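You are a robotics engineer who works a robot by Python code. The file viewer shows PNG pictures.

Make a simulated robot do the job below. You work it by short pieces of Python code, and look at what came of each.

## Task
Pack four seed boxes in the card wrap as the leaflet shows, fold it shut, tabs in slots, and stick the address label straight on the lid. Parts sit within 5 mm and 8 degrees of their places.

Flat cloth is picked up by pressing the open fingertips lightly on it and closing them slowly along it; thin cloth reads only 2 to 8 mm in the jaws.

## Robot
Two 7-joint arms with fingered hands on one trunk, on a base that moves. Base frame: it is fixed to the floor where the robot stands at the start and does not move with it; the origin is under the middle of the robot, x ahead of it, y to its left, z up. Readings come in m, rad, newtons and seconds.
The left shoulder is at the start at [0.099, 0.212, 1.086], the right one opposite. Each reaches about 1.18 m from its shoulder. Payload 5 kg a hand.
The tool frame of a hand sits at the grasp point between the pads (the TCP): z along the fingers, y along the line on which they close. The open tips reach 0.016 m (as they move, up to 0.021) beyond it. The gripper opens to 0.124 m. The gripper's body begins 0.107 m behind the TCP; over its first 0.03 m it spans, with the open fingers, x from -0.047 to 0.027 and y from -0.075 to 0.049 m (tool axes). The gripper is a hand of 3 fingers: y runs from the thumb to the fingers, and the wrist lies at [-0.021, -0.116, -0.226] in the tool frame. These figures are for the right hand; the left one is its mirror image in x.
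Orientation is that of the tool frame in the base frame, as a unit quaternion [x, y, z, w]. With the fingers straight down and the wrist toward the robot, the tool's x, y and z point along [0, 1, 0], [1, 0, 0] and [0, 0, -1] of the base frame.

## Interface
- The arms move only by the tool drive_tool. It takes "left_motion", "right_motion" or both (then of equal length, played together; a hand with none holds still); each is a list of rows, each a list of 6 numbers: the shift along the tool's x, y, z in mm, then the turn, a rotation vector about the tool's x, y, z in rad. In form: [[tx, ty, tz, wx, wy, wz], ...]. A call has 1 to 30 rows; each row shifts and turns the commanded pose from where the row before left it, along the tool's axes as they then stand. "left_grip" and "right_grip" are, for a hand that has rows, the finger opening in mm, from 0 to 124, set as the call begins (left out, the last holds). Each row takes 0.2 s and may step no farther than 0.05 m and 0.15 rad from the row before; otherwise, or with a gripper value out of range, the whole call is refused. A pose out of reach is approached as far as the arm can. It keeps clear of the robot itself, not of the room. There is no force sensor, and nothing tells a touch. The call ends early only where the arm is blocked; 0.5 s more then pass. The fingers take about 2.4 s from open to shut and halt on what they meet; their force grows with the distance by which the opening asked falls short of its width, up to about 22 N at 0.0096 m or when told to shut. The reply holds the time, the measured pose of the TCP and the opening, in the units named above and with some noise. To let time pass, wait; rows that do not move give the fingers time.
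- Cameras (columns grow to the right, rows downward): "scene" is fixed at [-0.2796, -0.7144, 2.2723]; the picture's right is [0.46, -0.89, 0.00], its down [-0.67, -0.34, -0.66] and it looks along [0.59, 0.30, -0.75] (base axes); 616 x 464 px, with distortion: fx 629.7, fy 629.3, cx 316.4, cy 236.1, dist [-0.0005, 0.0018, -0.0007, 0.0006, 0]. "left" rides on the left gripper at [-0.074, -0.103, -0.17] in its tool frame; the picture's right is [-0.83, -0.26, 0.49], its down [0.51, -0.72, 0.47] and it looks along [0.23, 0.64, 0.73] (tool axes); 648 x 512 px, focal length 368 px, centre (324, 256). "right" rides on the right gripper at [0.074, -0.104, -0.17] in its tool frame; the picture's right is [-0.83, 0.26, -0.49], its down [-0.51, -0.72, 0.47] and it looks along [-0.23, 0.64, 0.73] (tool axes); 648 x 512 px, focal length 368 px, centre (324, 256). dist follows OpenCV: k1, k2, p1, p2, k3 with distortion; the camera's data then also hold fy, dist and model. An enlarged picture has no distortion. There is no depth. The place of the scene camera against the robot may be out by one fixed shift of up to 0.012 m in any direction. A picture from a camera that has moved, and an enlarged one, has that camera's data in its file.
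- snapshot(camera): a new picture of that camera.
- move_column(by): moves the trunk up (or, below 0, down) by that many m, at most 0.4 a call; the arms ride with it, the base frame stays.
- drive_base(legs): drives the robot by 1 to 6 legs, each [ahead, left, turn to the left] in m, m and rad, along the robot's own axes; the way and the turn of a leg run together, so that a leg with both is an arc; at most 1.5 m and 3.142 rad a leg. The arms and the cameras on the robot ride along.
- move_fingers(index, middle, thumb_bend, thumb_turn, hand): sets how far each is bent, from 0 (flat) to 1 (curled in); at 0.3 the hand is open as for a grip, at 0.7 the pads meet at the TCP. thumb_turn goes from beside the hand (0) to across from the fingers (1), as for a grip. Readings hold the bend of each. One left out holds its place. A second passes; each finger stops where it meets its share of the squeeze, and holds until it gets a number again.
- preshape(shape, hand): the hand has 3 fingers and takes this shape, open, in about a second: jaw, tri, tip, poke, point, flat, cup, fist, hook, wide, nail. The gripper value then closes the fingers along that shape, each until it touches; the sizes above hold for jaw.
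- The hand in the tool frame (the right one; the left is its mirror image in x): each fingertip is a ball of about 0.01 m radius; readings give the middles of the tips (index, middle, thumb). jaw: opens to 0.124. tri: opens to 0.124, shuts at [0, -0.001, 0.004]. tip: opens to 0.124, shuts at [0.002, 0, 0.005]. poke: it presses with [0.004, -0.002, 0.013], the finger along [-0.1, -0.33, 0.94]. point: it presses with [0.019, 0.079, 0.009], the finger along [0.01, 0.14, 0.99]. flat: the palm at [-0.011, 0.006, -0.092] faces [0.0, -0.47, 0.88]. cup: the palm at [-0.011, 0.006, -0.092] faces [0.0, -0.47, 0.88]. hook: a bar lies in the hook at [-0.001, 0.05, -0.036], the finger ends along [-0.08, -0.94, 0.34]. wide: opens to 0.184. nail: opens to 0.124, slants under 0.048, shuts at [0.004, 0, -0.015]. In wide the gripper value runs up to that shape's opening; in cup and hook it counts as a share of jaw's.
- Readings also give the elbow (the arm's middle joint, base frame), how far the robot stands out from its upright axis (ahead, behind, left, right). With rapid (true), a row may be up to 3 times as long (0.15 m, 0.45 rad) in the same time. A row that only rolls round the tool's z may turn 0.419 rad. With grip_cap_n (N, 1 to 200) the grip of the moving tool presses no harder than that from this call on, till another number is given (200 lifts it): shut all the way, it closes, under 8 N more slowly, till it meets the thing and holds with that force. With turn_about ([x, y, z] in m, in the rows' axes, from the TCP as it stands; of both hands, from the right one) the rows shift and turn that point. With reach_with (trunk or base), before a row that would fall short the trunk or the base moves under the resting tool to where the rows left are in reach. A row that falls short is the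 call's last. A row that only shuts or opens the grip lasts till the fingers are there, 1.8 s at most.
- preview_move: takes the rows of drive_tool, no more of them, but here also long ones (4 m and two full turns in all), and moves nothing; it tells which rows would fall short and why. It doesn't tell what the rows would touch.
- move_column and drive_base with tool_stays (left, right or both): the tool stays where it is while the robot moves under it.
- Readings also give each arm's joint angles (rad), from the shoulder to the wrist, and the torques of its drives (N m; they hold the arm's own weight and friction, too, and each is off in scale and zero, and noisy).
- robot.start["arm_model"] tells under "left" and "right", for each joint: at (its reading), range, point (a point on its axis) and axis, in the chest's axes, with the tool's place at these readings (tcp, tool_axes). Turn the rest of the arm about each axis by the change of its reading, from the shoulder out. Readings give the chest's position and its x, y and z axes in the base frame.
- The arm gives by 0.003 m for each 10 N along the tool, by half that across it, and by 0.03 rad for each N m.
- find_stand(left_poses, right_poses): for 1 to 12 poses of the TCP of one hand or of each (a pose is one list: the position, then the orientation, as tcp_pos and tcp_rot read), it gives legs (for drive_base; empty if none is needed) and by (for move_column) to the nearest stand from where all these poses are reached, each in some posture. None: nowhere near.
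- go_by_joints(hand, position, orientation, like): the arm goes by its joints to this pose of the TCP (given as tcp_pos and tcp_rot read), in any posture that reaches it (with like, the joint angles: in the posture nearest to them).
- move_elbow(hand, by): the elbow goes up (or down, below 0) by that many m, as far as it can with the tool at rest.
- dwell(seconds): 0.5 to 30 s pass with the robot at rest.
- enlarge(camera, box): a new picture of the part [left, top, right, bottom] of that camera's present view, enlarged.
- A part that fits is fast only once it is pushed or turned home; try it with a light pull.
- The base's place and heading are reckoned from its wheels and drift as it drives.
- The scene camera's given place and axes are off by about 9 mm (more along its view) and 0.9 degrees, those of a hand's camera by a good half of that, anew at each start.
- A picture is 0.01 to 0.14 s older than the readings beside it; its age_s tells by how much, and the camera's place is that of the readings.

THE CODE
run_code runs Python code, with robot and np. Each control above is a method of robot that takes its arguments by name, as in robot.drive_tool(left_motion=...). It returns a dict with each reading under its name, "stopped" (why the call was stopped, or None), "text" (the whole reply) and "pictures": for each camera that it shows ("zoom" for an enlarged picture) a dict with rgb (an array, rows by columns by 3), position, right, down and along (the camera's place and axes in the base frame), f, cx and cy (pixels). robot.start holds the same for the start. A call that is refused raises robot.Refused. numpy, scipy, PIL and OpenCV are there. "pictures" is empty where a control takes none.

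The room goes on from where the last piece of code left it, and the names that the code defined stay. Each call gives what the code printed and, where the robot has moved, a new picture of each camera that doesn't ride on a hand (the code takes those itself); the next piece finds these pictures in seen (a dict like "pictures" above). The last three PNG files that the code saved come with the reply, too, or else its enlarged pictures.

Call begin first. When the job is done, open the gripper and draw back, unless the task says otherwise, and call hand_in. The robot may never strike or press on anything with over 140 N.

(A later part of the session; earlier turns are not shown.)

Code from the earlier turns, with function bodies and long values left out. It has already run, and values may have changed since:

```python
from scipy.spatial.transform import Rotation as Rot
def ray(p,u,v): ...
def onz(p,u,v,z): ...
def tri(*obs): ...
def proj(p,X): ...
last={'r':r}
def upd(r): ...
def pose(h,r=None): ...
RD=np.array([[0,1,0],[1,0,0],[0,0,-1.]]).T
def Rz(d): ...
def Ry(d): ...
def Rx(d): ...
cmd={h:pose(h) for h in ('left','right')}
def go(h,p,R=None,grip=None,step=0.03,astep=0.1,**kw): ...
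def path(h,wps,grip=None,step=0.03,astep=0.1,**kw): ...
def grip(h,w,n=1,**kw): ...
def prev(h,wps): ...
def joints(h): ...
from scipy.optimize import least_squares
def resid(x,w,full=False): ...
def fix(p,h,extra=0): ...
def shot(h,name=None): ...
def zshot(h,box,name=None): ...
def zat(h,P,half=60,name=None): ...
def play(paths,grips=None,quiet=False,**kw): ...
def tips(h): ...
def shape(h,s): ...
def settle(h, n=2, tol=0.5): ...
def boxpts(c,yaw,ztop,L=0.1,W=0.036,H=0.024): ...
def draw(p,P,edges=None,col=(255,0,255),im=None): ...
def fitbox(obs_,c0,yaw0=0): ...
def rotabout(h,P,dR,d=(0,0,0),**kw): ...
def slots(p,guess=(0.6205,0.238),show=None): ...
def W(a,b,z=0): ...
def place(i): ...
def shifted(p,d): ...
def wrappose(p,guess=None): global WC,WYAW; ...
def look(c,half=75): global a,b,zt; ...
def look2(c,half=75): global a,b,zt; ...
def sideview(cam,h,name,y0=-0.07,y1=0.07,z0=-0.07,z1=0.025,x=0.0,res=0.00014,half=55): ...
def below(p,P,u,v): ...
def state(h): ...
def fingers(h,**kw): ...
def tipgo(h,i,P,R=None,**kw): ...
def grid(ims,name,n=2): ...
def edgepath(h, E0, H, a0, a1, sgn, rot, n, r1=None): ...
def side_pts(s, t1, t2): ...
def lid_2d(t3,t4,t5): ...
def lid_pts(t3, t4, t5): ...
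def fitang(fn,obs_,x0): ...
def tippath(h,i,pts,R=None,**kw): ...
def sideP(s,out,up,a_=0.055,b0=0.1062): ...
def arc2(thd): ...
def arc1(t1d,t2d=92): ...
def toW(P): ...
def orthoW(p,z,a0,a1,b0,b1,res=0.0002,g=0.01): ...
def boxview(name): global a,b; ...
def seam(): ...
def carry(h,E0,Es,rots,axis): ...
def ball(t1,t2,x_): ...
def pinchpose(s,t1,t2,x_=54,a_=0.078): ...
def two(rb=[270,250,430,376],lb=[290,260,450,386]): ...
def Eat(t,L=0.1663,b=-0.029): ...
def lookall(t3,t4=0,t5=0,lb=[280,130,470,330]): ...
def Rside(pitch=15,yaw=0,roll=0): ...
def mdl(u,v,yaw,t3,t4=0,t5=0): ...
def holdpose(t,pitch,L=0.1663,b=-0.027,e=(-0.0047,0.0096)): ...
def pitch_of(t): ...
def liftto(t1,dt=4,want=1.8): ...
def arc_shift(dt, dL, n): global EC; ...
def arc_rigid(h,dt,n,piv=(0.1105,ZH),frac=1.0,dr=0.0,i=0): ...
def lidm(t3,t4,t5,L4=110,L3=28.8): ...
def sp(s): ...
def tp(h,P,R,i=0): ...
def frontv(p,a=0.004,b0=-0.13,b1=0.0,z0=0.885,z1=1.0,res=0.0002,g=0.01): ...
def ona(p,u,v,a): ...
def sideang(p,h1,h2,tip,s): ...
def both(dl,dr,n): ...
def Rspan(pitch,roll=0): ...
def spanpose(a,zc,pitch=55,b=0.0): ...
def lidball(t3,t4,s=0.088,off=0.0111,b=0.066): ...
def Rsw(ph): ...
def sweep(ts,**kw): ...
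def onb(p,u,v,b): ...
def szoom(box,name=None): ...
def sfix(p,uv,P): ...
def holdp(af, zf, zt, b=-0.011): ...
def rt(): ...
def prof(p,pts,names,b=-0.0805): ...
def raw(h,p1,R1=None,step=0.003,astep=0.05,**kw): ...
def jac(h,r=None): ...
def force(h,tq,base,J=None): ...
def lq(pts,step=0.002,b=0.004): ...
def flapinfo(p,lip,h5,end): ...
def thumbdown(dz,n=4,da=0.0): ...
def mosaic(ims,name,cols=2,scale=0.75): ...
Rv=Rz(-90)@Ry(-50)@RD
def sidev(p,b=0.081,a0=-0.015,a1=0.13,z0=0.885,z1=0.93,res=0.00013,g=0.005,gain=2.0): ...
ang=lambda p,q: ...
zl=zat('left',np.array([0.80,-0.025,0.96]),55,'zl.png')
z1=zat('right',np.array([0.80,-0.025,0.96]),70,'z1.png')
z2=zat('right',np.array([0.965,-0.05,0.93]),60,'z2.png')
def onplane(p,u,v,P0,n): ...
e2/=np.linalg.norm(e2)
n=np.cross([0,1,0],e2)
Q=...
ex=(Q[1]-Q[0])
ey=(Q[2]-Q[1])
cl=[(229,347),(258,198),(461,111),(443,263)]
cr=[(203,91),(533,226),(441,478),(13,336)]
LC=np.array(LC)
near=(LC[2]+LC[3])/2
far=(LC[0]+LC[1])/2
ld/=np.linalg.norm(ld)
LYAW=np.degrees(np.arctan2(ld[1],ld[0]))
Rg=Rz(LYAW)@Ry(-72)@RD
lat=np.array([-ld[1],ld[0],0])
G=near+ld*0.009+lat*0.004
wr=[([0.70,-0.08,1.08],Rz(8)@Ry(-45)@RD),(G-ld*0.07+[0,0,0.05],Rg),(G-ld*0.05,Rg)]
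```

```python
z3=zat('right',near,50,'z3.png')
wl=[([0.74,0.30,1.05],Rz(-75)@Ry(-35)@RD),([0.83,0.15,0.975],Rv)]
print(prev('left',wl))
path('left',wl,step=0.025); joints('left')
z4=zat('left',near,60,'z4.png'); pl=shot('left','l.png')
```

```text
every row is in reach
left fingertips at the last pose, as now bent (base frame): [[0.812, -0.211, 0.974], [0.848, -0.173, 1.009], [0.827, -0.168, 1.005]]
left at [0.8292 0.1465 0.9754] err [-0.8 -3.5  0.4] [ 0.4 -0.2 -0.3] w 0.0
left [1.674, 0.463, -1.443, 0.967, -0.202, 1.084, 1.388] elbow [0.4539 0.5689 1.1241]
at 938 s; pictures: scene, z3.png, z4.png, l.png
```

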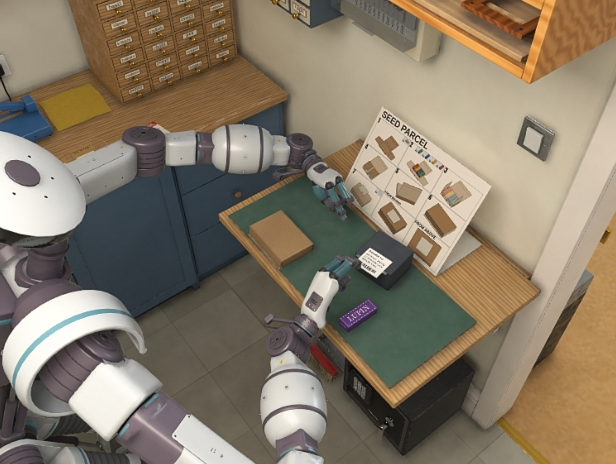

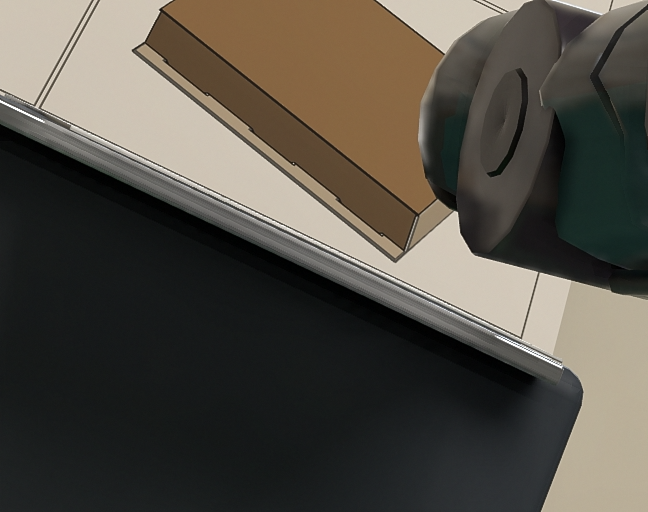

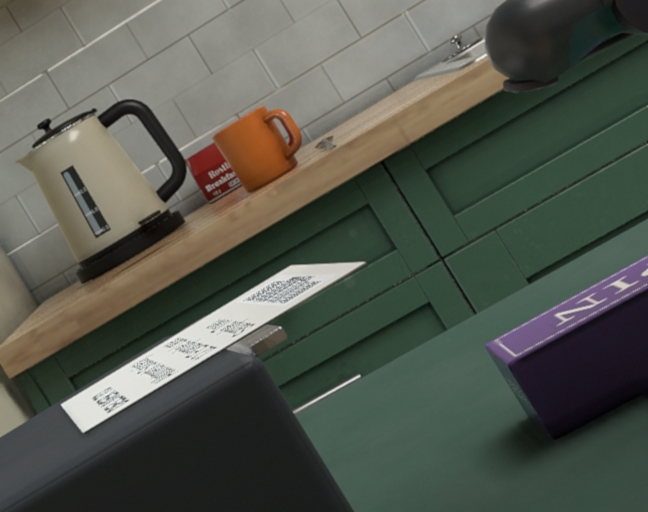

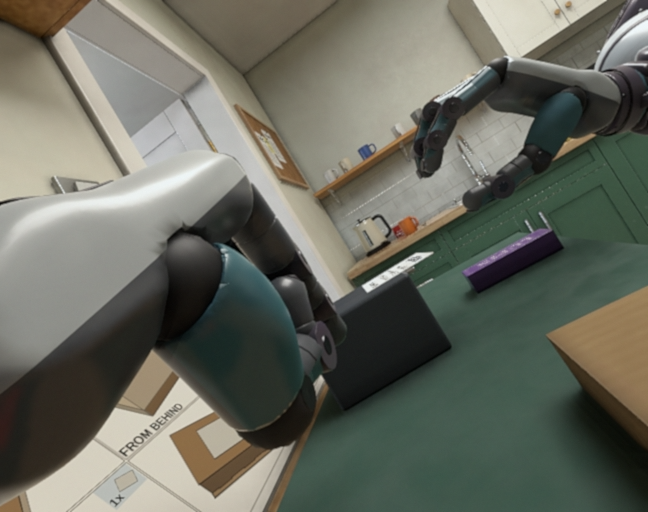

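```python
print('R only',tri((z1,13,336),(z3,70,125)),tri((z1,441,478),(z3,497,336)))
print('R+L',tri((z1,13,336),(z3,70,125),(z4,365,262)),tri((z1,441,478),(z3,497,336),(z4,292,265)))
print('far',tri((z1,203,91),(z4,83,432)),tri((z1,533,226),(z4,61,404)))
NL=tri((z1,13,336),(z3,70,125))[0]; NR=tri((z1,441,478),(z3,497,336))[0]
near=(NL+NR)/2; G=near+ld*0.008+lat*0.000   # standing error adds ~4 mm to the left
go('right',G-ld*0.045,Rg,step=0.01); joints('right'); print(tips('right'))
pl=shot('left','l.png'); pr=shot('right','r.png')
```

```text
R only (array([0.747 , 0.0045, 0.9674]), [0.7, 0.7]) (array([ 0.7643, -0.0654,  0.9658]), [5.3, 5.3])
R+L (array([0.7491, 0.0049, 0.9662]), [1.3, 1.5, 1.1]) (array([ 0.7643, -0.0654,  0.9658]), [5.3, 5.3, 0.1])
far (array([0.8183, 0.0182, 0.9653]), [0.4, 0.4]) (array([ 0.833 , -0.0569,  0.9651]), [0.5, 0.5])
right at [ 0.7201 -0.0322  0.9658] err [ 0.7  5.3 -0.8] [-0.   0.1  0.1] w 0.0318
right [1.009, 1.031, -1.161, 2.018, -1.248, -0.942, 2.133] elbow [ 0.2131 -0.4375  1.0412]
[[ 0.7319 -0.0214  0.9901]
 [ 0.7353 -0.0444  0.9893]
 [ 0.7151 -0.0339  0.9375]]
at 940 s; pictures: scene, l.png, r.png
```

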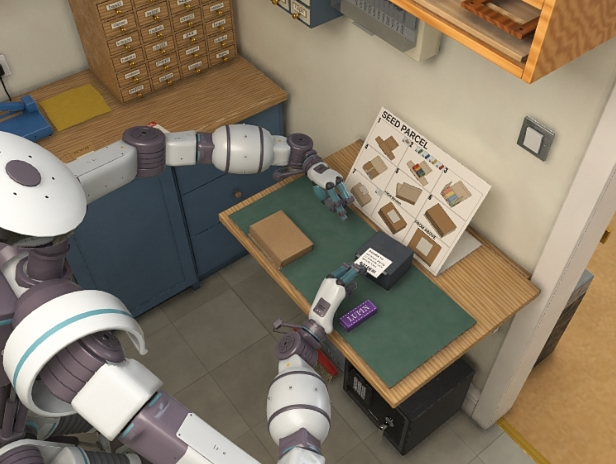

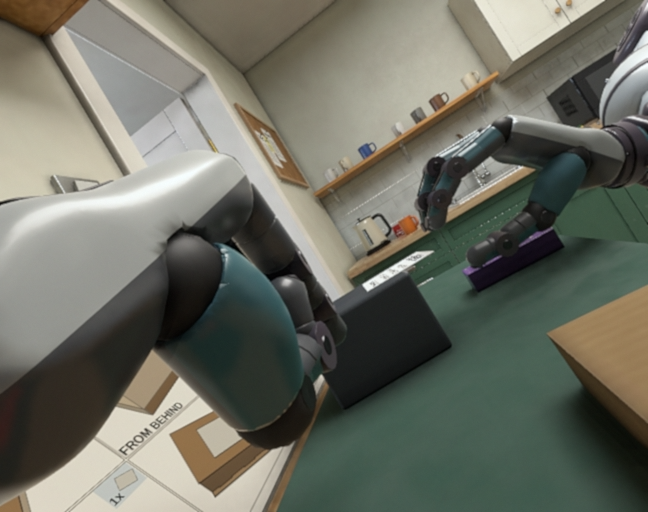

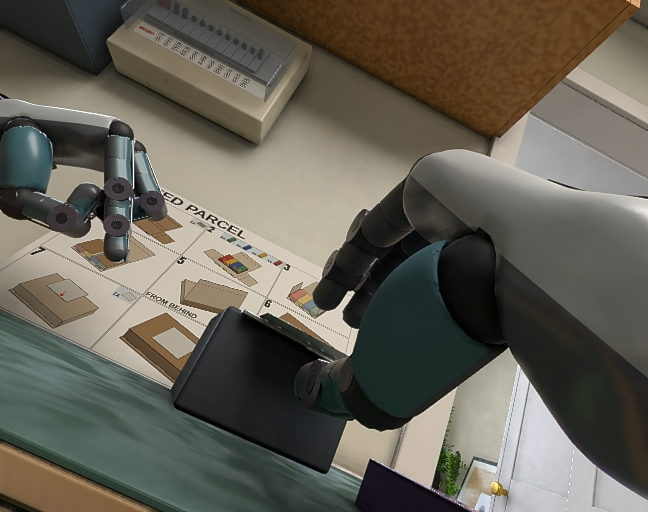

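```python
near=np.array([0.756,-0.033,0.966]); G=near+ld*0.008+lat*(0.002-0.0045)+[0,0,0.002]
go('right',G-ld*0.02,Rg,grip=24,step=0.006)
go('right',G,Rg,step=0.003); print(tips('right'))
z4=zat('left',near,60,'z4.png'); zr=zshot('right',[220,230,400,400],'zr.png'); pl=shot('left','l.png')
```

```text
right at [ 0.7433 -0.0322  0.9679] err [-1.4  5.6 -0.1] [ 0.1 -0.   0. ] w 0.0244
right at [ 0.7625 -0.0282  0.9669] err [-1.9  5.7 -1.1] [-0.   0.1  0.1] w 0.0244
[[ 0.7717 -0.0181  0.9855]
 [ 0.7756 -0.0402  0.9858]
 [ 0.7592 -0.029   0.9445]]
at 943 s; pictures: scene, z4.png, zr.png, l.png
```

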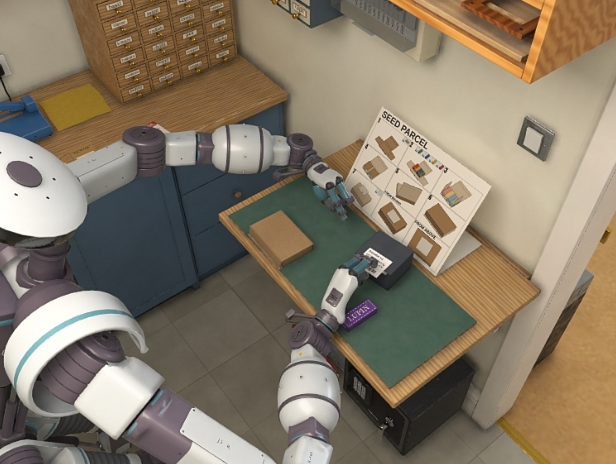

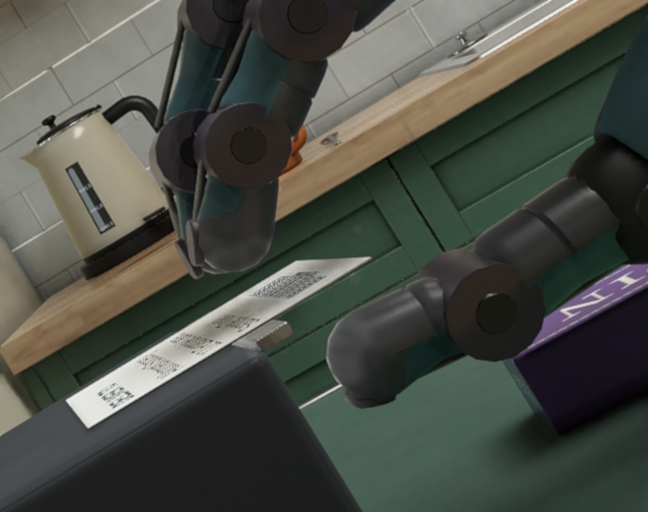

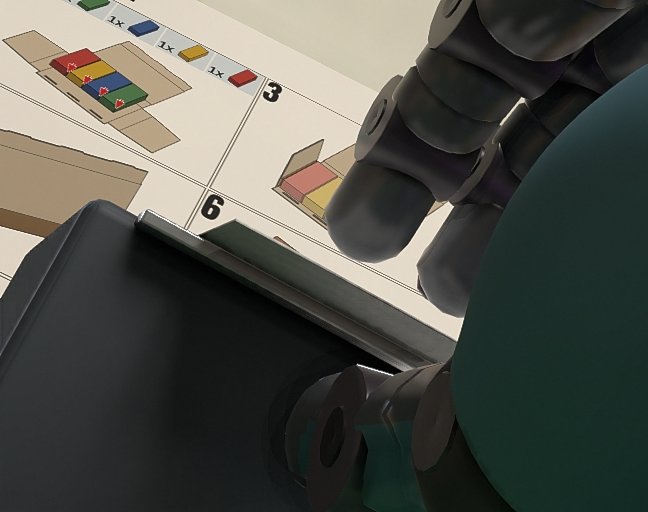

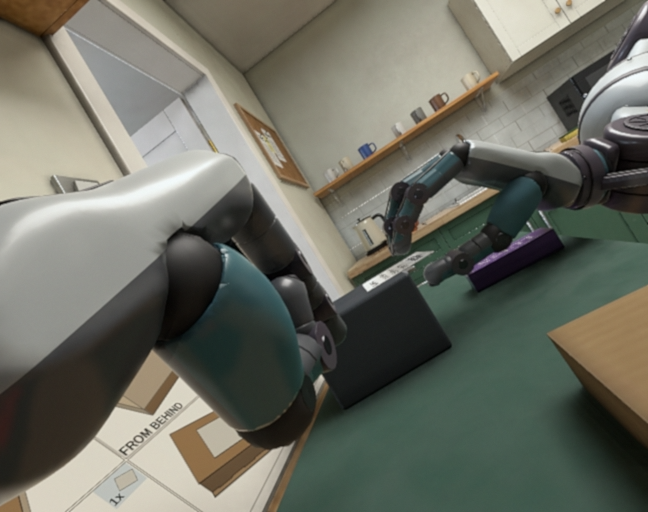

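```python
go('right',cmd['right'][0]+ld*0.003+[0,0,0.002],grip=9,step=0.0008); upd(robot.dwell(seconds=1)); print(tips('right')); state('right')
z4=zat('left',near,45,'z4.png'); zr=zshot('right',[250,250,390,380],'zr.png')
```

```text
right at [ 0.7647 -0.0284  0.969 ] err [-2.5  4.9 -1. ] [ 0.1 -0.   0. ] w 0.0077
[[ 0.771  -0.0183  0.9804]
 [ 0.776  -0.0417  0.9806]
 [ 0.763  -0.029   0.9531]]
[ 0.7647 -0.0285  0.9688] e [-2.6  4.9 -1.2] tq [26.61, 17.1, 15.23, 8.19, -0.63, -0.82, 0.3] tips [[8.7, 13.6, 4.2], [-15.2, 13.9, 4.5], [-0.2, -15.5, 3.2]]
at 946 s; pictures: scene, z4.png, zr.png
```

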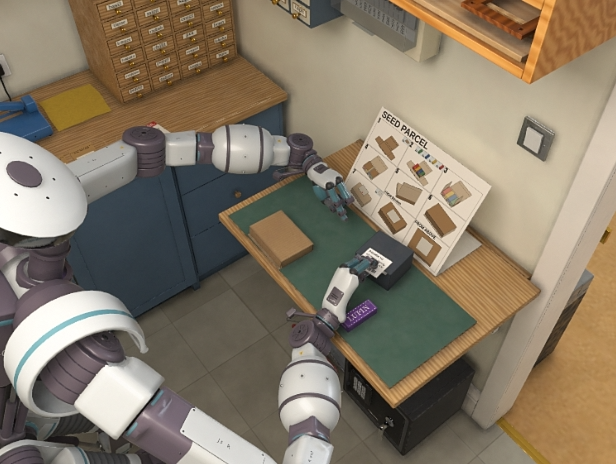

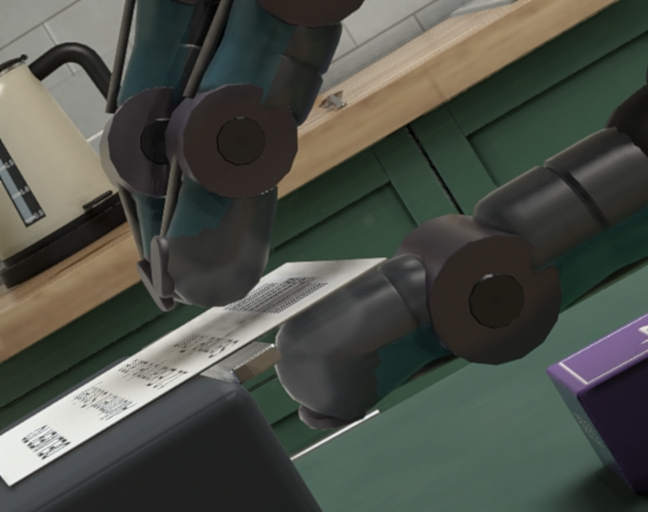

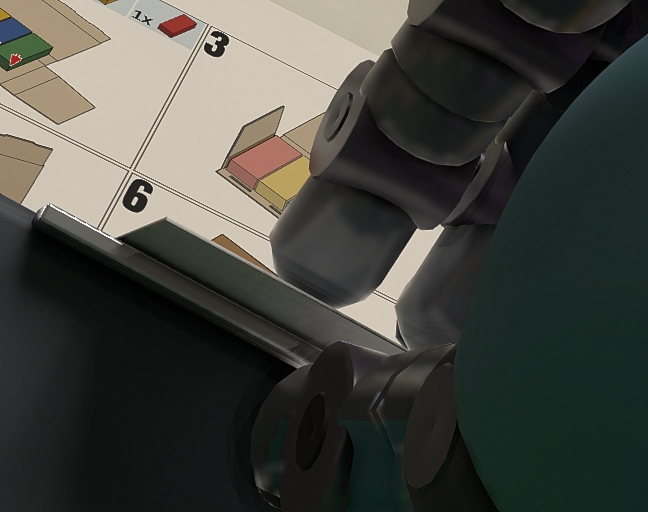

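```python
grip('right',0,n=4,grip_cap_n=10); upd(robot.dwell(seconds=1.5)); print(tips('right')); state('right')
z4=zat('left',near+ld*0.02,50,'z4.png'); zr=zshot('right',[250,250,390,380],'zr.png')
```

```text
right at [ 0.7649 -0.0278  0.9711] err [-2.4  5.5  1.1] [ 0.1 -0.   0. ] w 0.0
[[ 0.7719 -0.0181  0.977 ]
 [ 0.7748 -0.0435  0.9784]
 [ 0.7659 -0.0292  0.962 ]]
[ 0.7655 -0.0286  0.9711] e [-1.8  4.7  1.1] tq [23.98, 17.24, 13.1, 7.03, -0.12, -0.28, 0.22] tips [[9.1, 8.1, 6.1], [-16.4, 8.9, 3.8], [-0.7, -8.6, 3.1]]
at 949 s; pictures: scene, z4.png, zr.png
```

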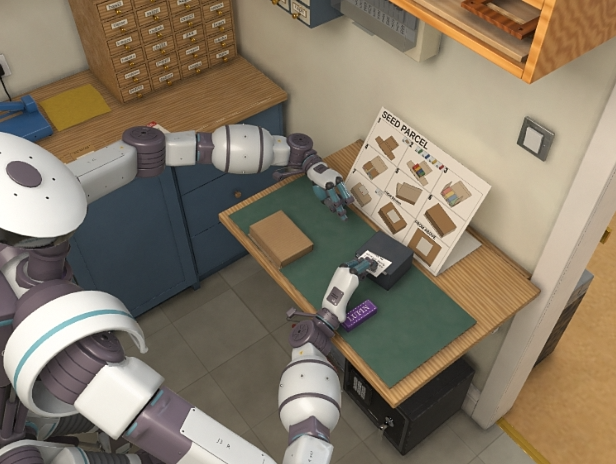

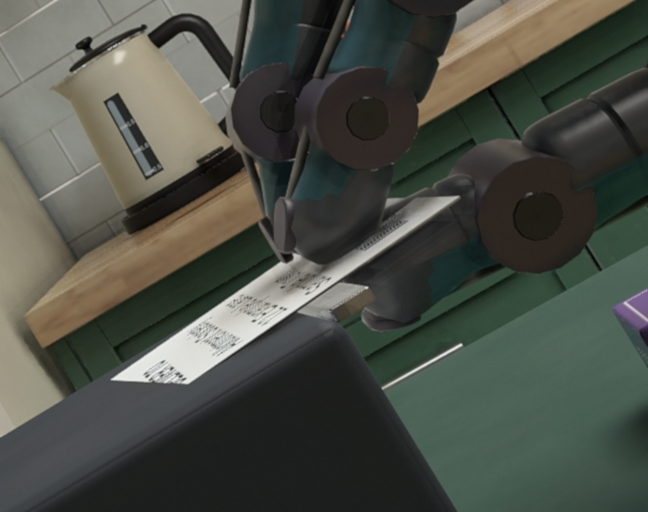

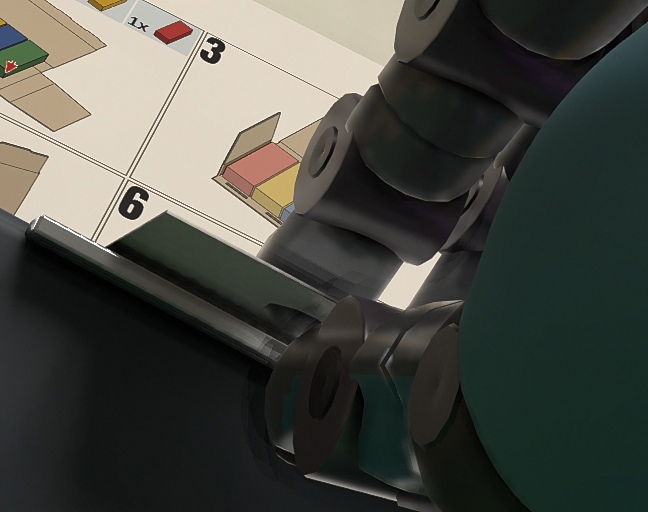

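```python
ims=[]
for d in (-ld*0.004+np.array([0,0,0.004]),-ld*0.006+np.array([0,0,0.006])):
    raw('right',cmd['right'][0]+d,step=0.001); state('right')
    z4=zshot('left',[330,200,490,326]); zr=zshot('right',[190,230,390,400]); ims+=[z4['rgb'],zr['rgb']]
mosaic(ims,'m.png')
```

```text
[ 0.762  -0.0299  0.9751] e [-1.3  4.2  1.1] tq [25.99, 17.46, 14.76, 7.8, -0.59, -0.69, 0.31] tips [[8.5, 6.7, 5.2], [-16.4, 8.9, 3.8], [0.2, -9.5, 3.8]]
[ 0.7577 -0.0304  0.9786] e [ 0.3  4.9 -1.4] tq [25.56, 17.63, 15.13, 7.99, -0.54, -0.79, 0.25] tips [[8.5, 7.0, 4.2], [-16.2, 8.0, 3.9], [-0.4, -9.0, 3.3]]
at 957 s; pictures: scene, m.png
```

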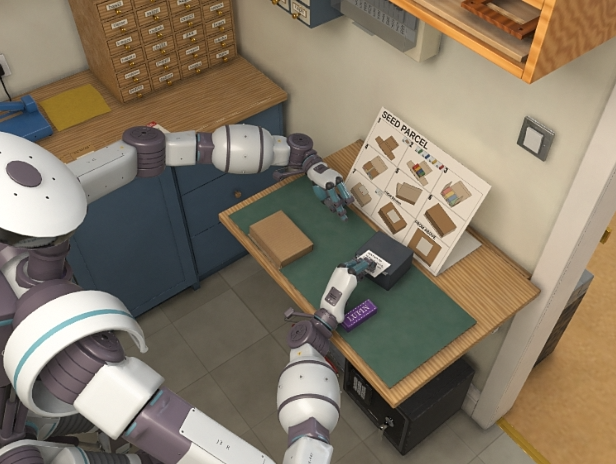

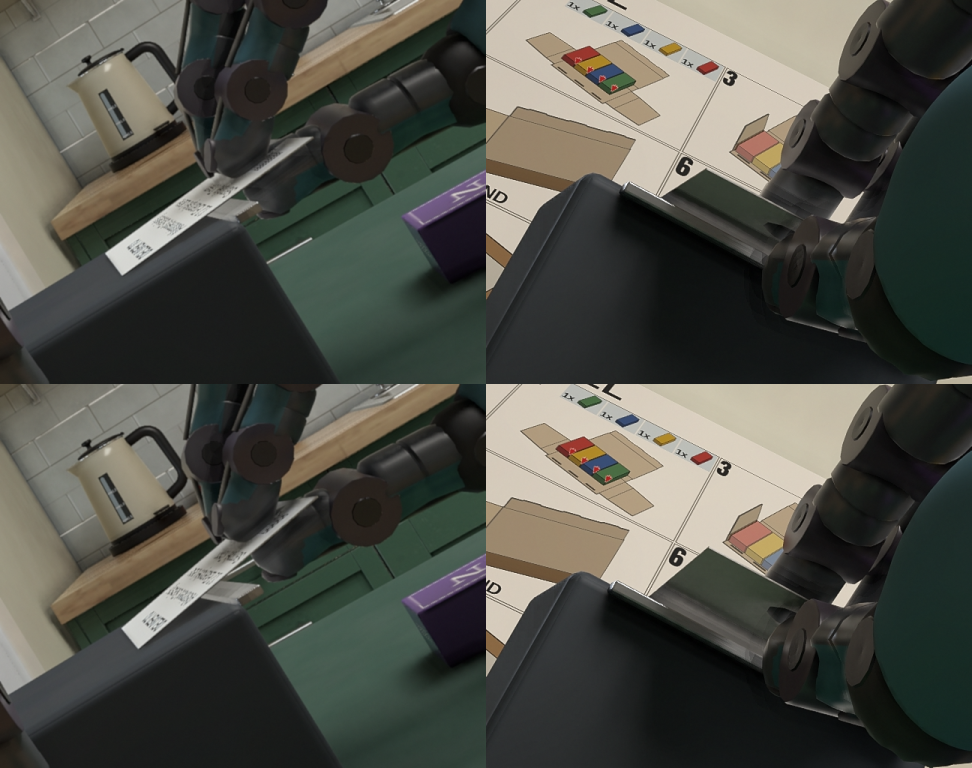

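```python
raw('right',cmd['right'][0]-ld*0.008+[0,0,0.02],step=0.003)
raw('right',cmd['right'][0]-ld*0.03+[0,0,0.03],step=0.006); state('right')
z4=zat('left',pose('right')[0]+ld*0.025,60,'z4.png'); zr=zshot('right',[180,240,400,420],'zr.png'); ps=szoom([335,235,415,295],'s.png')
```

```text
[ 0.7199 -0.0375  1.0279] e [-0.3  5.1 -2.1] tq [23.83, 17.91, 15.02, 7.18, -0.85, -0.65, 0.35] tips [[8.5, 7.0, 4.2], [-15.3, 8.6, 3.5], [-0.4, -9.0, 3.3]]
at 964 s; pictures: scene, z4.png, zr.png, s.png
```

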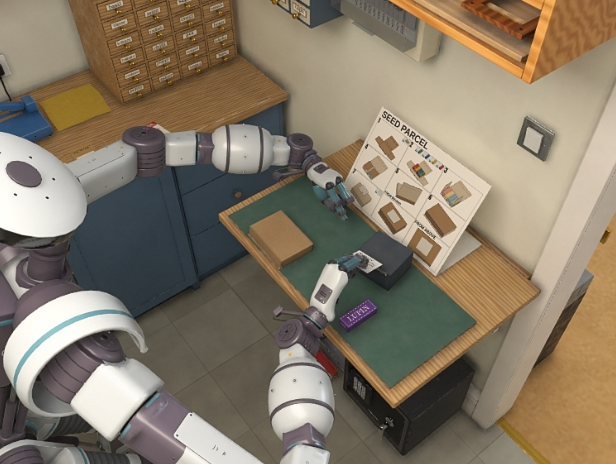

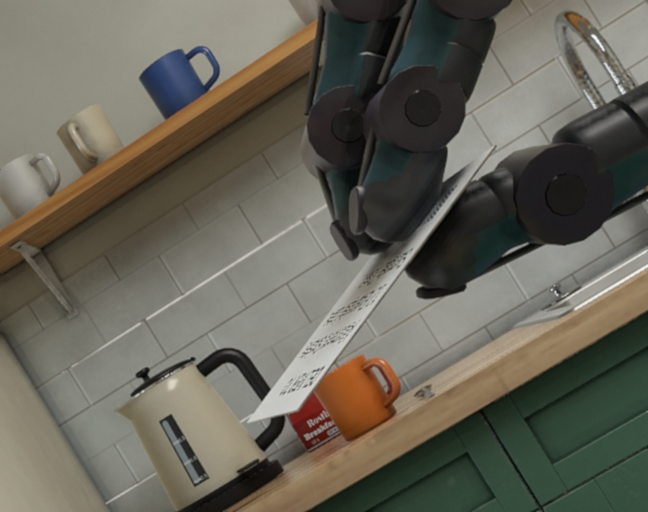

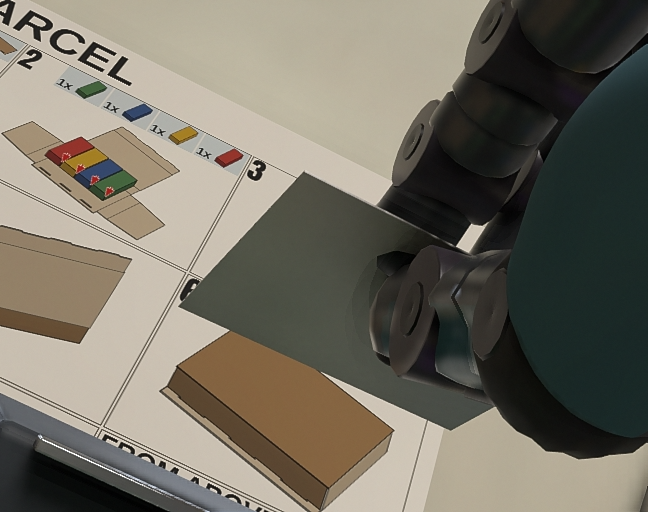

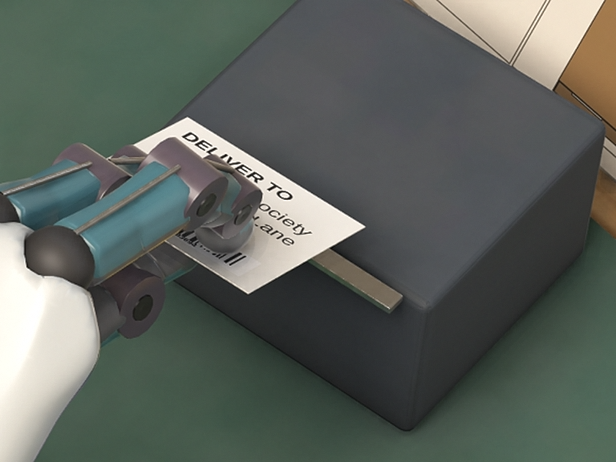

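```python
LB=np.array([[0.035,0.038,0],[0.035,-0.038,0],[-0.035,-0.038,0],[-0.035,0.038,0]])  # far-left, far-right, near-right, near-left
def fitlabel(ob,c0,R0):
    f=lambda x,y,z,rx,ry,rz: np.array([x,y,z])+LB@(Rot.from_rotvec([rx,ry,rz]).as_matrix()@R0).T
    x=fitang(f,ob,np.r_[c0,0,0,0]); Rl_=Rot.from_rotvec(x[3:]).as_matrix()@R0
    print('centre',x[:3],'yaw,pitch,roll',np.round(Rot.from_matrix(Rl_).as_euler('ZYX',degrees=True),1)); return x[:3],Rl_
p,R=pose('right'); R0=Rz(LYAW)@Ry(20)
cL,RL=fitlabel([(zr,3,(303,172)),(zr,0,(179,306)),(zr,1,(450,430)),(z4,0,(297,411)),(z4,1,(246,422)),(z4,3,(495,147))],p+R0@[0.022,0,0],R0)
cR,RR=fitlabel([(zr,3,(303,172)),(zr,0,(179,306)),(zr,1,(450,430))],cL,RL)
for c_,R_ in ((cL,RL),(cR,RR)): print('in hand',R.T@(c_-p),np.round(Rot.from_matrix((R@RD.T@Ry(90)).T@R_).as_euler('ZYX',degrees=True),1))
inH=(R.T@(cL-p),R.T@RL)
path('left',[([0.74,0.30,1.06],Rz(-75)@Ry(-35)@RD),([0.70,0.38,1.05],Rz(-55)@Ry(-5)@RD)],step=0.025); joints('left')
zl=zat('left',W(0.06,0,0.92),125,'zl.png')
```

```text
angles [ 0.7425 -0.0376  1.0171 -0.0453  0.0197  0.0017] res mm [-0.3  0.9 -0.7  0.8 -0.1  0.7 -0.5 -0.9 -0.5 -0.7 -0.2 -0.9]
centre [ 0.7425 -0.0376  1.0171] yaw,pitch,roll [10.3 21.6 -2.5]
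angles [ 0.7442 -0.0376  1.0182  0.0029  0.0058 -0.0046] res mm [ 0. -0.  0. -0.  0. -0.]
centre [ 0.7442 -0.0376  1.0182] yaw,pitch,roll [10.1 21.9 -2.3]
in hand [-0.0044 -0.0035  0.0244] [-0.7  3.6 -2.3]
in hand [-0.0048 -0.0019  0.0256] [-0.8  3.9 -2. ]
left at [0.7006 0.3758 1.0488] err [ 0.6 -4.2 -1.2] [-0.1 -0.2 -0. ] w 0.0
left [2.564, 0.929, -2.321, 1.84, -0.998, 0.52, 2.683] elbow [0.3027 0.7518 1.4059]
at 968 s; pictures: scene, zl.png
```

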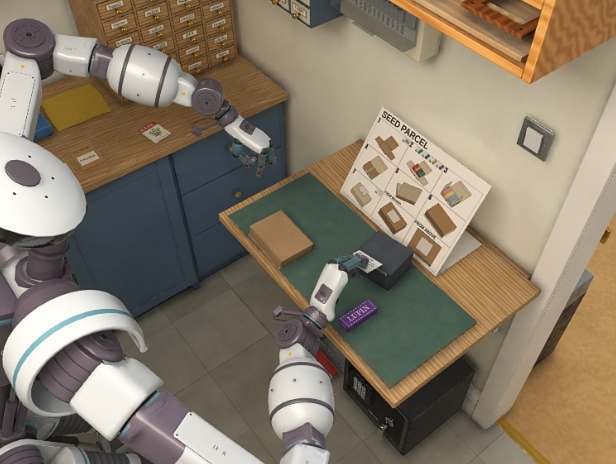

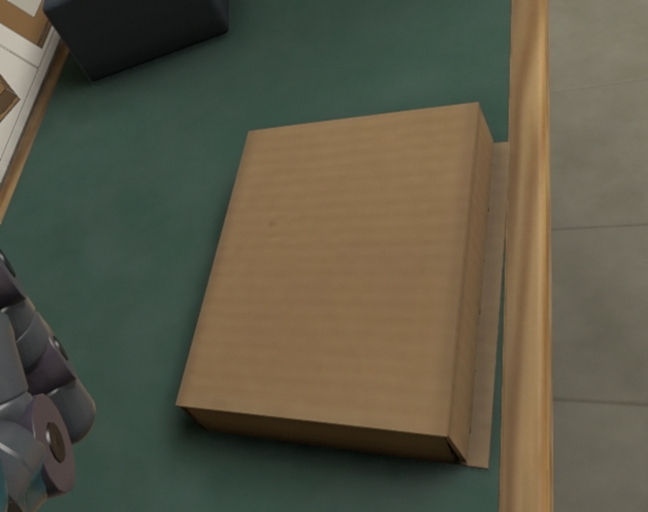

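```python
ZL=0.9222
def lidfit(p,uvs,z=ZL):
    C=np.array([onz(p,*uv,z) for uv in uvs]); c=C.mean(0)
    d=(C[0]-C[1])+(C[3]-C[2]); yaw=np.degrees(np.arctan2(-d[0],d[1])); e=(C[0]-C[3])+(C[1]-C[2]); yaw2=np.degrees(np.arctan2(e[1],e[0]))
    print('lid centre',np.round(c,4),'yaw',round(yaw,2),round(yaw2,2),'size',np.round([np.linalg.norm(d)/2,np.linalg.norm(e)/2],4)); return c,(yaw*1.5+yaw2)/2.5
PC,PY=lidfit(zl,[(177,404),(248,131),(478,102),(448,436)])
def Lw(a,b,z): return np.array([PC[0],PC[1],0])+Rz(PY)@np.array([a,b,z])   # lid frame, origin at the lid's centre
def labelpose(tilt,h,da=-0.0008,db=0.0,dyaw=0.0,droll=0.0):
    Rl_=Rz(PY+dyaw)@Ry(tilt)@Rx(droll); c=Lw(0.035+da,db,ZL+h)-Rl_@np.array([0.035,0,0])
    R=Rl_@inH[1].T; return c-R@inH[0],R
for tilt in (22,25,28):
    p,R=labelpose(tilt,0); T=p+R@np.array(last['r']['right_fingertips'][2]); print(tilt,p,'thumb centre above lid',T[2]-ZL,'wrist',p+R@[-0.021,-0.116,-0.226],'cam',p+R@[0.074,-0.104,-0.17])
wr=[(np.array([0.68,0.08,1.03]),Rz(5)@Ry(-70)@RD),labelpose(26,0.06),labelpose(26,0.02),labelpose(26,0.0)]
p,R=wr[-1]
print(prev('right',wr+[(p+[-0.04,0,0],R),(p+[-0.07,0,0.03],R)]))
```

```text
lid centre [0.6724 0.2374 0.9222] yaw -1.05 -1.18 size [0.1623 0.1104]
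22 [0.6521 0.2419 0.9465] thumb centre above lid 0.014686570553432587 wrist [0.4007 0.2282 0.9067] cam [0.4598 0.3221 0.9043]
25 [0.6535 0.2419 0.9493] thumb centre above lid 0.017503840629806366 wrist [0.4003 0.2282 0.9227] cam [0.4592 0.3221 0.9174]
28 [0.655  0.2418 0.952 ] thumb centre above lid 0.020273133895690854 wrist [0.4008 0.2282 0.9388] cam [0.4593 0.3221 0.9304]
every row is in reach
right fingertips at the last pose, as now bent (base frame): [[0.644, -0.012, 0.984], [0.634, -0.033, 0.985], [0.634, -0.015, 0.97]]
at 968 s; pictures: scene
```

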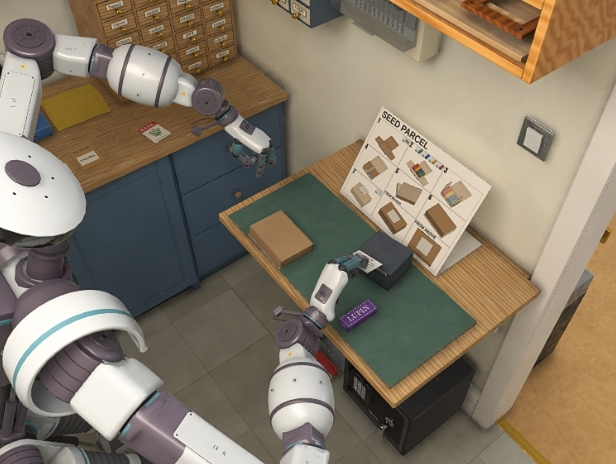

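```python
off=np.array([0,-0.004,0.0])
def lp(*a,**k):
    p,R=labelpose(*a,**k); return p+off,R
path('right',[(np.array([0.68,0.08,1.03]),Rz(5)@Ry(-70)@RD),lp(25,0.06)],step=0.015,astep=0.04); joints('right')
path('right',[lp(25,0.015)],step=0.005); state('right')
zl=zat('left',W(0.06,0,0.93),120,'zl.png'); pr=shot('right','r.png'); ps=szoom([245,205,325,270],'s.png')
```

```text
right at [0.6538 0.2416 1.0077] err [ 0.3  3.8 -1.6] [-0.3  0.   0.2] w 0.0
right [1.061, 0.408, -1.272, 2.077, -1.079, -1.415, 1.396] elbow [ 0.323  -0.2019  0.8984]
right at [0.6541 0.243  0.9624] err [ 0.7  5.2 -1.9] [-0.2  0.   0.4] w 0.0
[0.6541 0.243  0.9624] e [ 0.7  5.2 -1.9] tq [25.53, 0.08, 10.91, 11.4, -1.42, 0.33, 0.37] tips [[8.5, 7.0, 4.2], [-16.0, 8.5, 4.6], [-0.4, -9.0, 3.3]]
at 975 s; pictures: scene, zl.png, r.png, s.png
```

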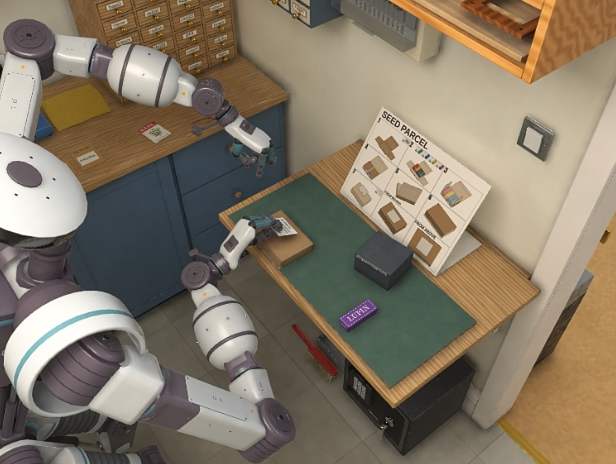

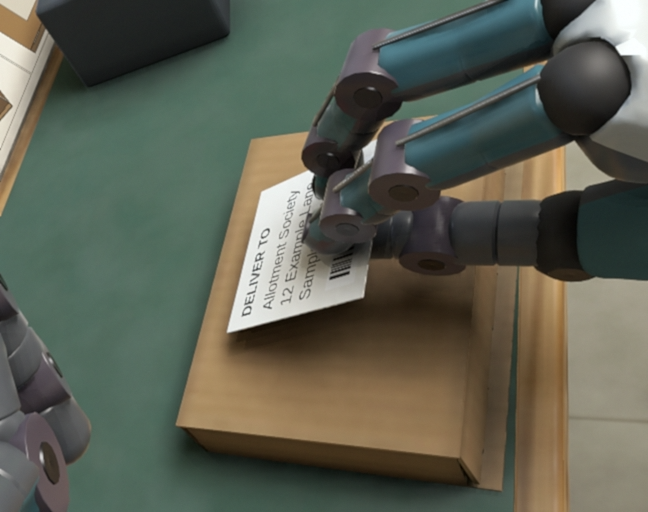

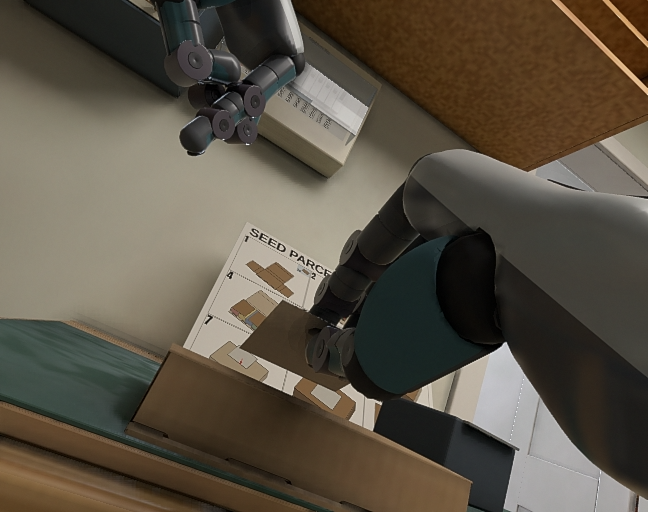

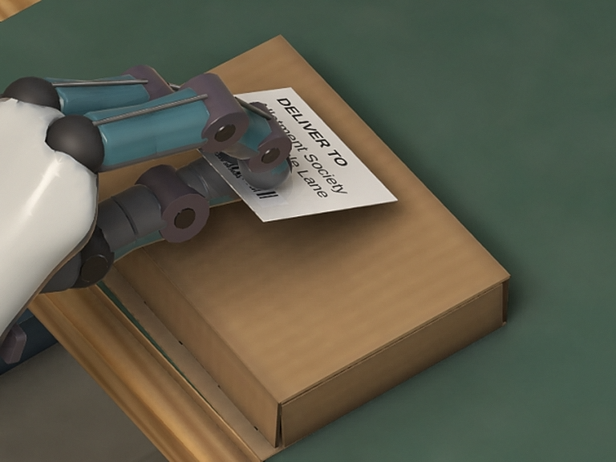

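```python
LIDC=lambda: np.array([Lw(0.0552,0.0812,ZL),Lw(0.0552,-0.0812,ZL),Lw(-0.0552,-0.0812,ZL),Lw(-0.0552,0.0812,ZL)])
def tie(p,ob):
    # shift the camera sideways (and a little along its view) and roll it, so that it sees the lid's corners where they are
    P=LIDC()
    def mk(x):
        q=dict(p); dR=Rot.from_rotvec(np.array(p['along'])*x[3]).as_matrix()
        for k in ('right','down','along'): q[k]=dR@np.array(p[k])
        q['position']=np.array(p['position'])+x[:3]; return q
    d=np.linalg.norm(PC-p['position'])
    f=lambda x: np.concatenate([(proj(mk(x),P[i])[0]-uv)/p['f']*d*1000 for i,uv in ob]+[[x[:3]@np.array(p['along'])*20,x[3]*20]])
    s=least_squares(f,np.zeros(4)); print('tie',np.round(s.x,4),np.round(s.fun,1)); return mk(s.x)
def toL(P): return (np.asarray(P)-[PC[0],PC[1],ZL])@Rz(PY)
def report(c,R_):
    P=toL(c+LB@R_.T); print(np.round(P*1000,1)); fe=(P[0]+P[1])/2; d=P[0]-P[1]
    print('far edge mid a %.1f (want 34.2) b %.1f h %.1f yaw %.1f roll %.1f'%(fe[0]*1000,fe[1]*1000,fe[2]*1000,np.degrees(np.arctan2(-d[0],d[1])),np.degrees(np.arctan2(d[2],d[1])))); return P
qs=tie(ps,[(0,(281,35)),(1,(510,277)),(2,(281,403))]); ql=tie(zl,[(0,(177,425)),(1,(251,139)),(3,(461,458))])
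p,R=pose('right')
c_,R_=fitlabel([(qs,0,(291,87)),(qs,1,(397,201)),(qs,2,(263,222)),(ql,0,(227,333)),(ql,1,(262,192)),(ql,3,(364,297))],p+R@inH[0],R@inH[1]); P=report(c_,R_)
print('by the arm'); report(p+R@inH[0],R@inH[1])
```

```text
tie [-0.0259  0.009  -0.0082 -0.0228] [-0.1  0.3  0.4 -0.1 -0.3 -0.2  0.  -0.5]
tie [-0.      0.0003 -0.0002 -0.0007] [-0.1  0.2  0.2  0.  -0.  -0.2 -0.  -0. ]
angles [ 0.6754  0.2424  0.9518  0.0132  0.0014 -0.0126] res mm [ 0.1 -0.3  0.4  0.2  0.1 -0.3 -0.  -0.   0.4  0.1  0.3  0.1]
centre [0.6754 0.2424 0.9518] yaw,pitch,roll [-1.2 25.1  0.6]
[[ 34.9  43.   15.1]
 [ 34.5 -33.   14.4]
 [-28.9 -33.   44.1]
 [-28.5  43.   44.8]]
far edge mid a 34.7 (want 34.2) b 5.0 h 14.8 yaw -0.3 roll 0.5
by the arm
[[ 34.6  39.5  12.9]
 [ 35.1 -36.5  13.3]
 [-28.3 -36.9  42.9]
 [-28.8  39.1  42.6]]
far edge mid a 34.9 (want 34.2) b 1.5 h 13.1 yaw 0.4 roll -0.2
at 975 s; pictures: none, as the robot has not moved
```

```python
raw('right',cmd['right'][0]+[0,-0.0045,-0.004],step=0.001)
raw('right',cmd['right'][0]+[0,0,-0.007],step=0.0015); state('right')
zl=zat('left',W(0.06,0,0.93),120,'zl.png'); ps=szoom([245,205,325,270],'s.png')
```

```text
[0.6544 0.2368 0.9516] e [ 1.   3.4 -1.7] tq [25.64, -0.11, 10.7, 11.52, -1.45, 0.33, 0.35] tips [[8.5, 7.0, 4.2], [-16.0, 8.5, 4.6], [-0.4, -9.0, 3.3]]
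at 978 s; pictures: scene, zl.png, s.png
```

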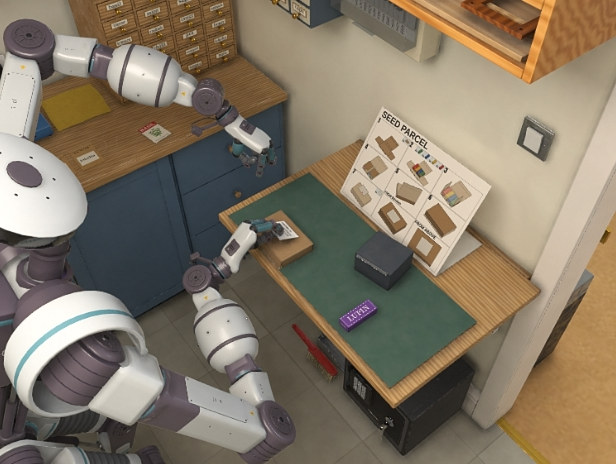

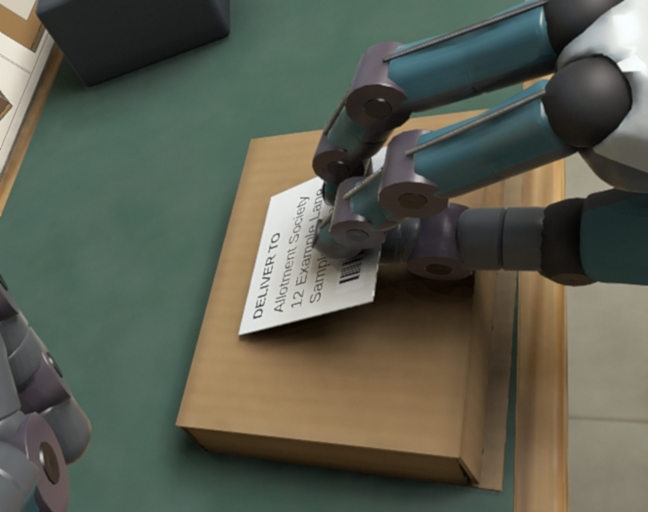

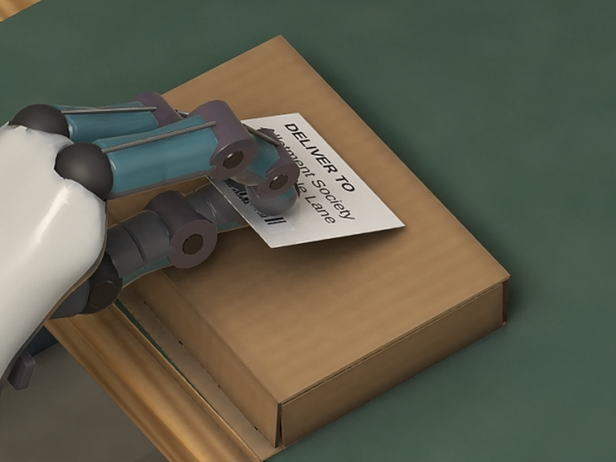

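```python
qs=tie(ps,[(0,(281,35)),(1,(510,277)),(2,(281,403))]); ql=tie(zl,[(0,(177,425)),(1,(251,139)),(3,(461,458))])
p,R=pose('right')
c_,R_=fitlabel([(qs,0,(298,112)),(qs,1,(405,226)),(qs,2,(272,248)),(ql,0,(239,335)),(ql,1,(271,197)),(ql,3,(373,302))],p+R@inH[0],R@inH[1]); P=report(c_,R_)
Rp=Rz(-100)@Ry(-42)@RD
TL=np.array(last['r']['left_fingertips'][0]); print(TL)
def lt(a,b,h,R=None): 
    R=Rp if R is None else R
    return Lw(a,b,ZL+h)-R@TL,R
print(prev('left',[lt(0.05,0.12,0.09),lt(0.04,0.06,0.04),lt(0.033,0.02,0.012)]))
print([np.round(toL(t)*1000) for t in tips('right')])
```

```text
tie [-0.0259  0.009  -0.0082 -0.0228] [-0.1  0.3  0.4 -0.1 -0.3 -0.2  0.  -0.5]
tie [ 0.      0.0002 -0.0002 -0.0006] [-0.1  0.2  0.2  0.  -0.  -0.2  0.  -0. ]
angles [ 0.6754  0.2374  0.941   0.0081 -0.0004 -0.0058] res mm [ 0.3 -0.   0.3  0.1 -0.1 -0.4 -0.3  0.1  0.2  0.2  0.5 -0.2]
centre [0.6754 0.2374 0.941 ] yaw,pitch,roll [-1.2 25.   0.2]
[[ 34.9  38.    4.1]
 [ 34.7 -38.    3.9]
 [-28.8 -37.9  33.4]
 [-28.6  38.1  33.7]]
far edge mid a 34.8 (want 34.2) b 0.0 h 4.0 yaw -0.1 roll 0.2
[-0.0037  0.0018  0.0038]
every row is in reach
left fingertips at the last pose, as now bent (base frame): [[0.748, -0.06, 0.934], [0.787, -0.033, 0.975], [0.767, -0.025, 0.97]]
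[array([-11.,   7.,  35.]), array([-11., -17.,  35.]), array([-18.,  -1.,  20.])]
at 978 s; pictures: scene
```

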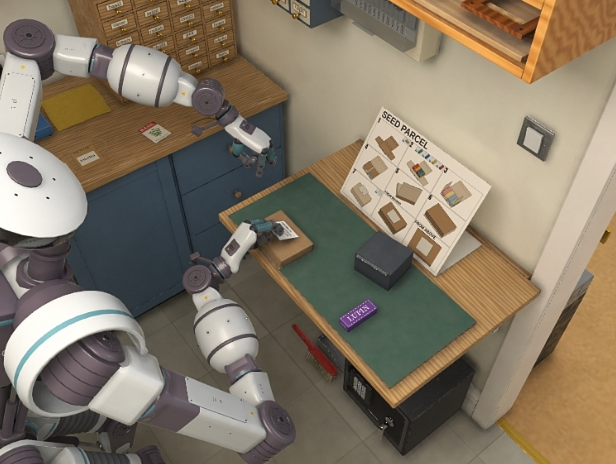

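```python
path('left',[lt(0.05,0.13,0.10,Rz(-80)@Ry(-25)@RD),lt(0.042,0.07,0.05)],step=0.015,astep=0.06); joints('left')
path('left',[lt(0.032,0.017,0.026)],step=0.005); print(toL(tips('left')[0]))
raw('right',cmd['right'][0]+[-0.0003,0,-0.004],step=0.001); state('right')
zl=zat('left',Lw(0.0,0,ZL+0.015),75,'zl.png'); ps=szoom([245,205,325,270],'s.png')
```

```text
left at [0.7211 0.3056 0.974 ] err [ 1.1 -4.1  0.2] [ 0.2 -0.4  0.2] w 0.0
left [1.782, 0.789, -1.62, 1.26, -0.216, 1.237, 1.365] elbow [0.384  0.6972 1.1779]
left at [0.7097 0.2507 0.9504] err [ 0.7 -6.3  0.6] [ 0.2 -0.4  0.2] w 0.0
[0.0329 0.0107 0.0265]
[0.6543 0.2383 0.9477] e [ 1.1  4.9 -1.6] tq [26.18, 0.28, 10.91, 11.94, -1.24, 0.25, 0.27] tips [[8.5, 7.0, 4.2], [-15.5, 9.6, 4.3], [-0.4, -9.0, 3.3]]
at 986 s; pictures: scene, zl.png, s.png
```

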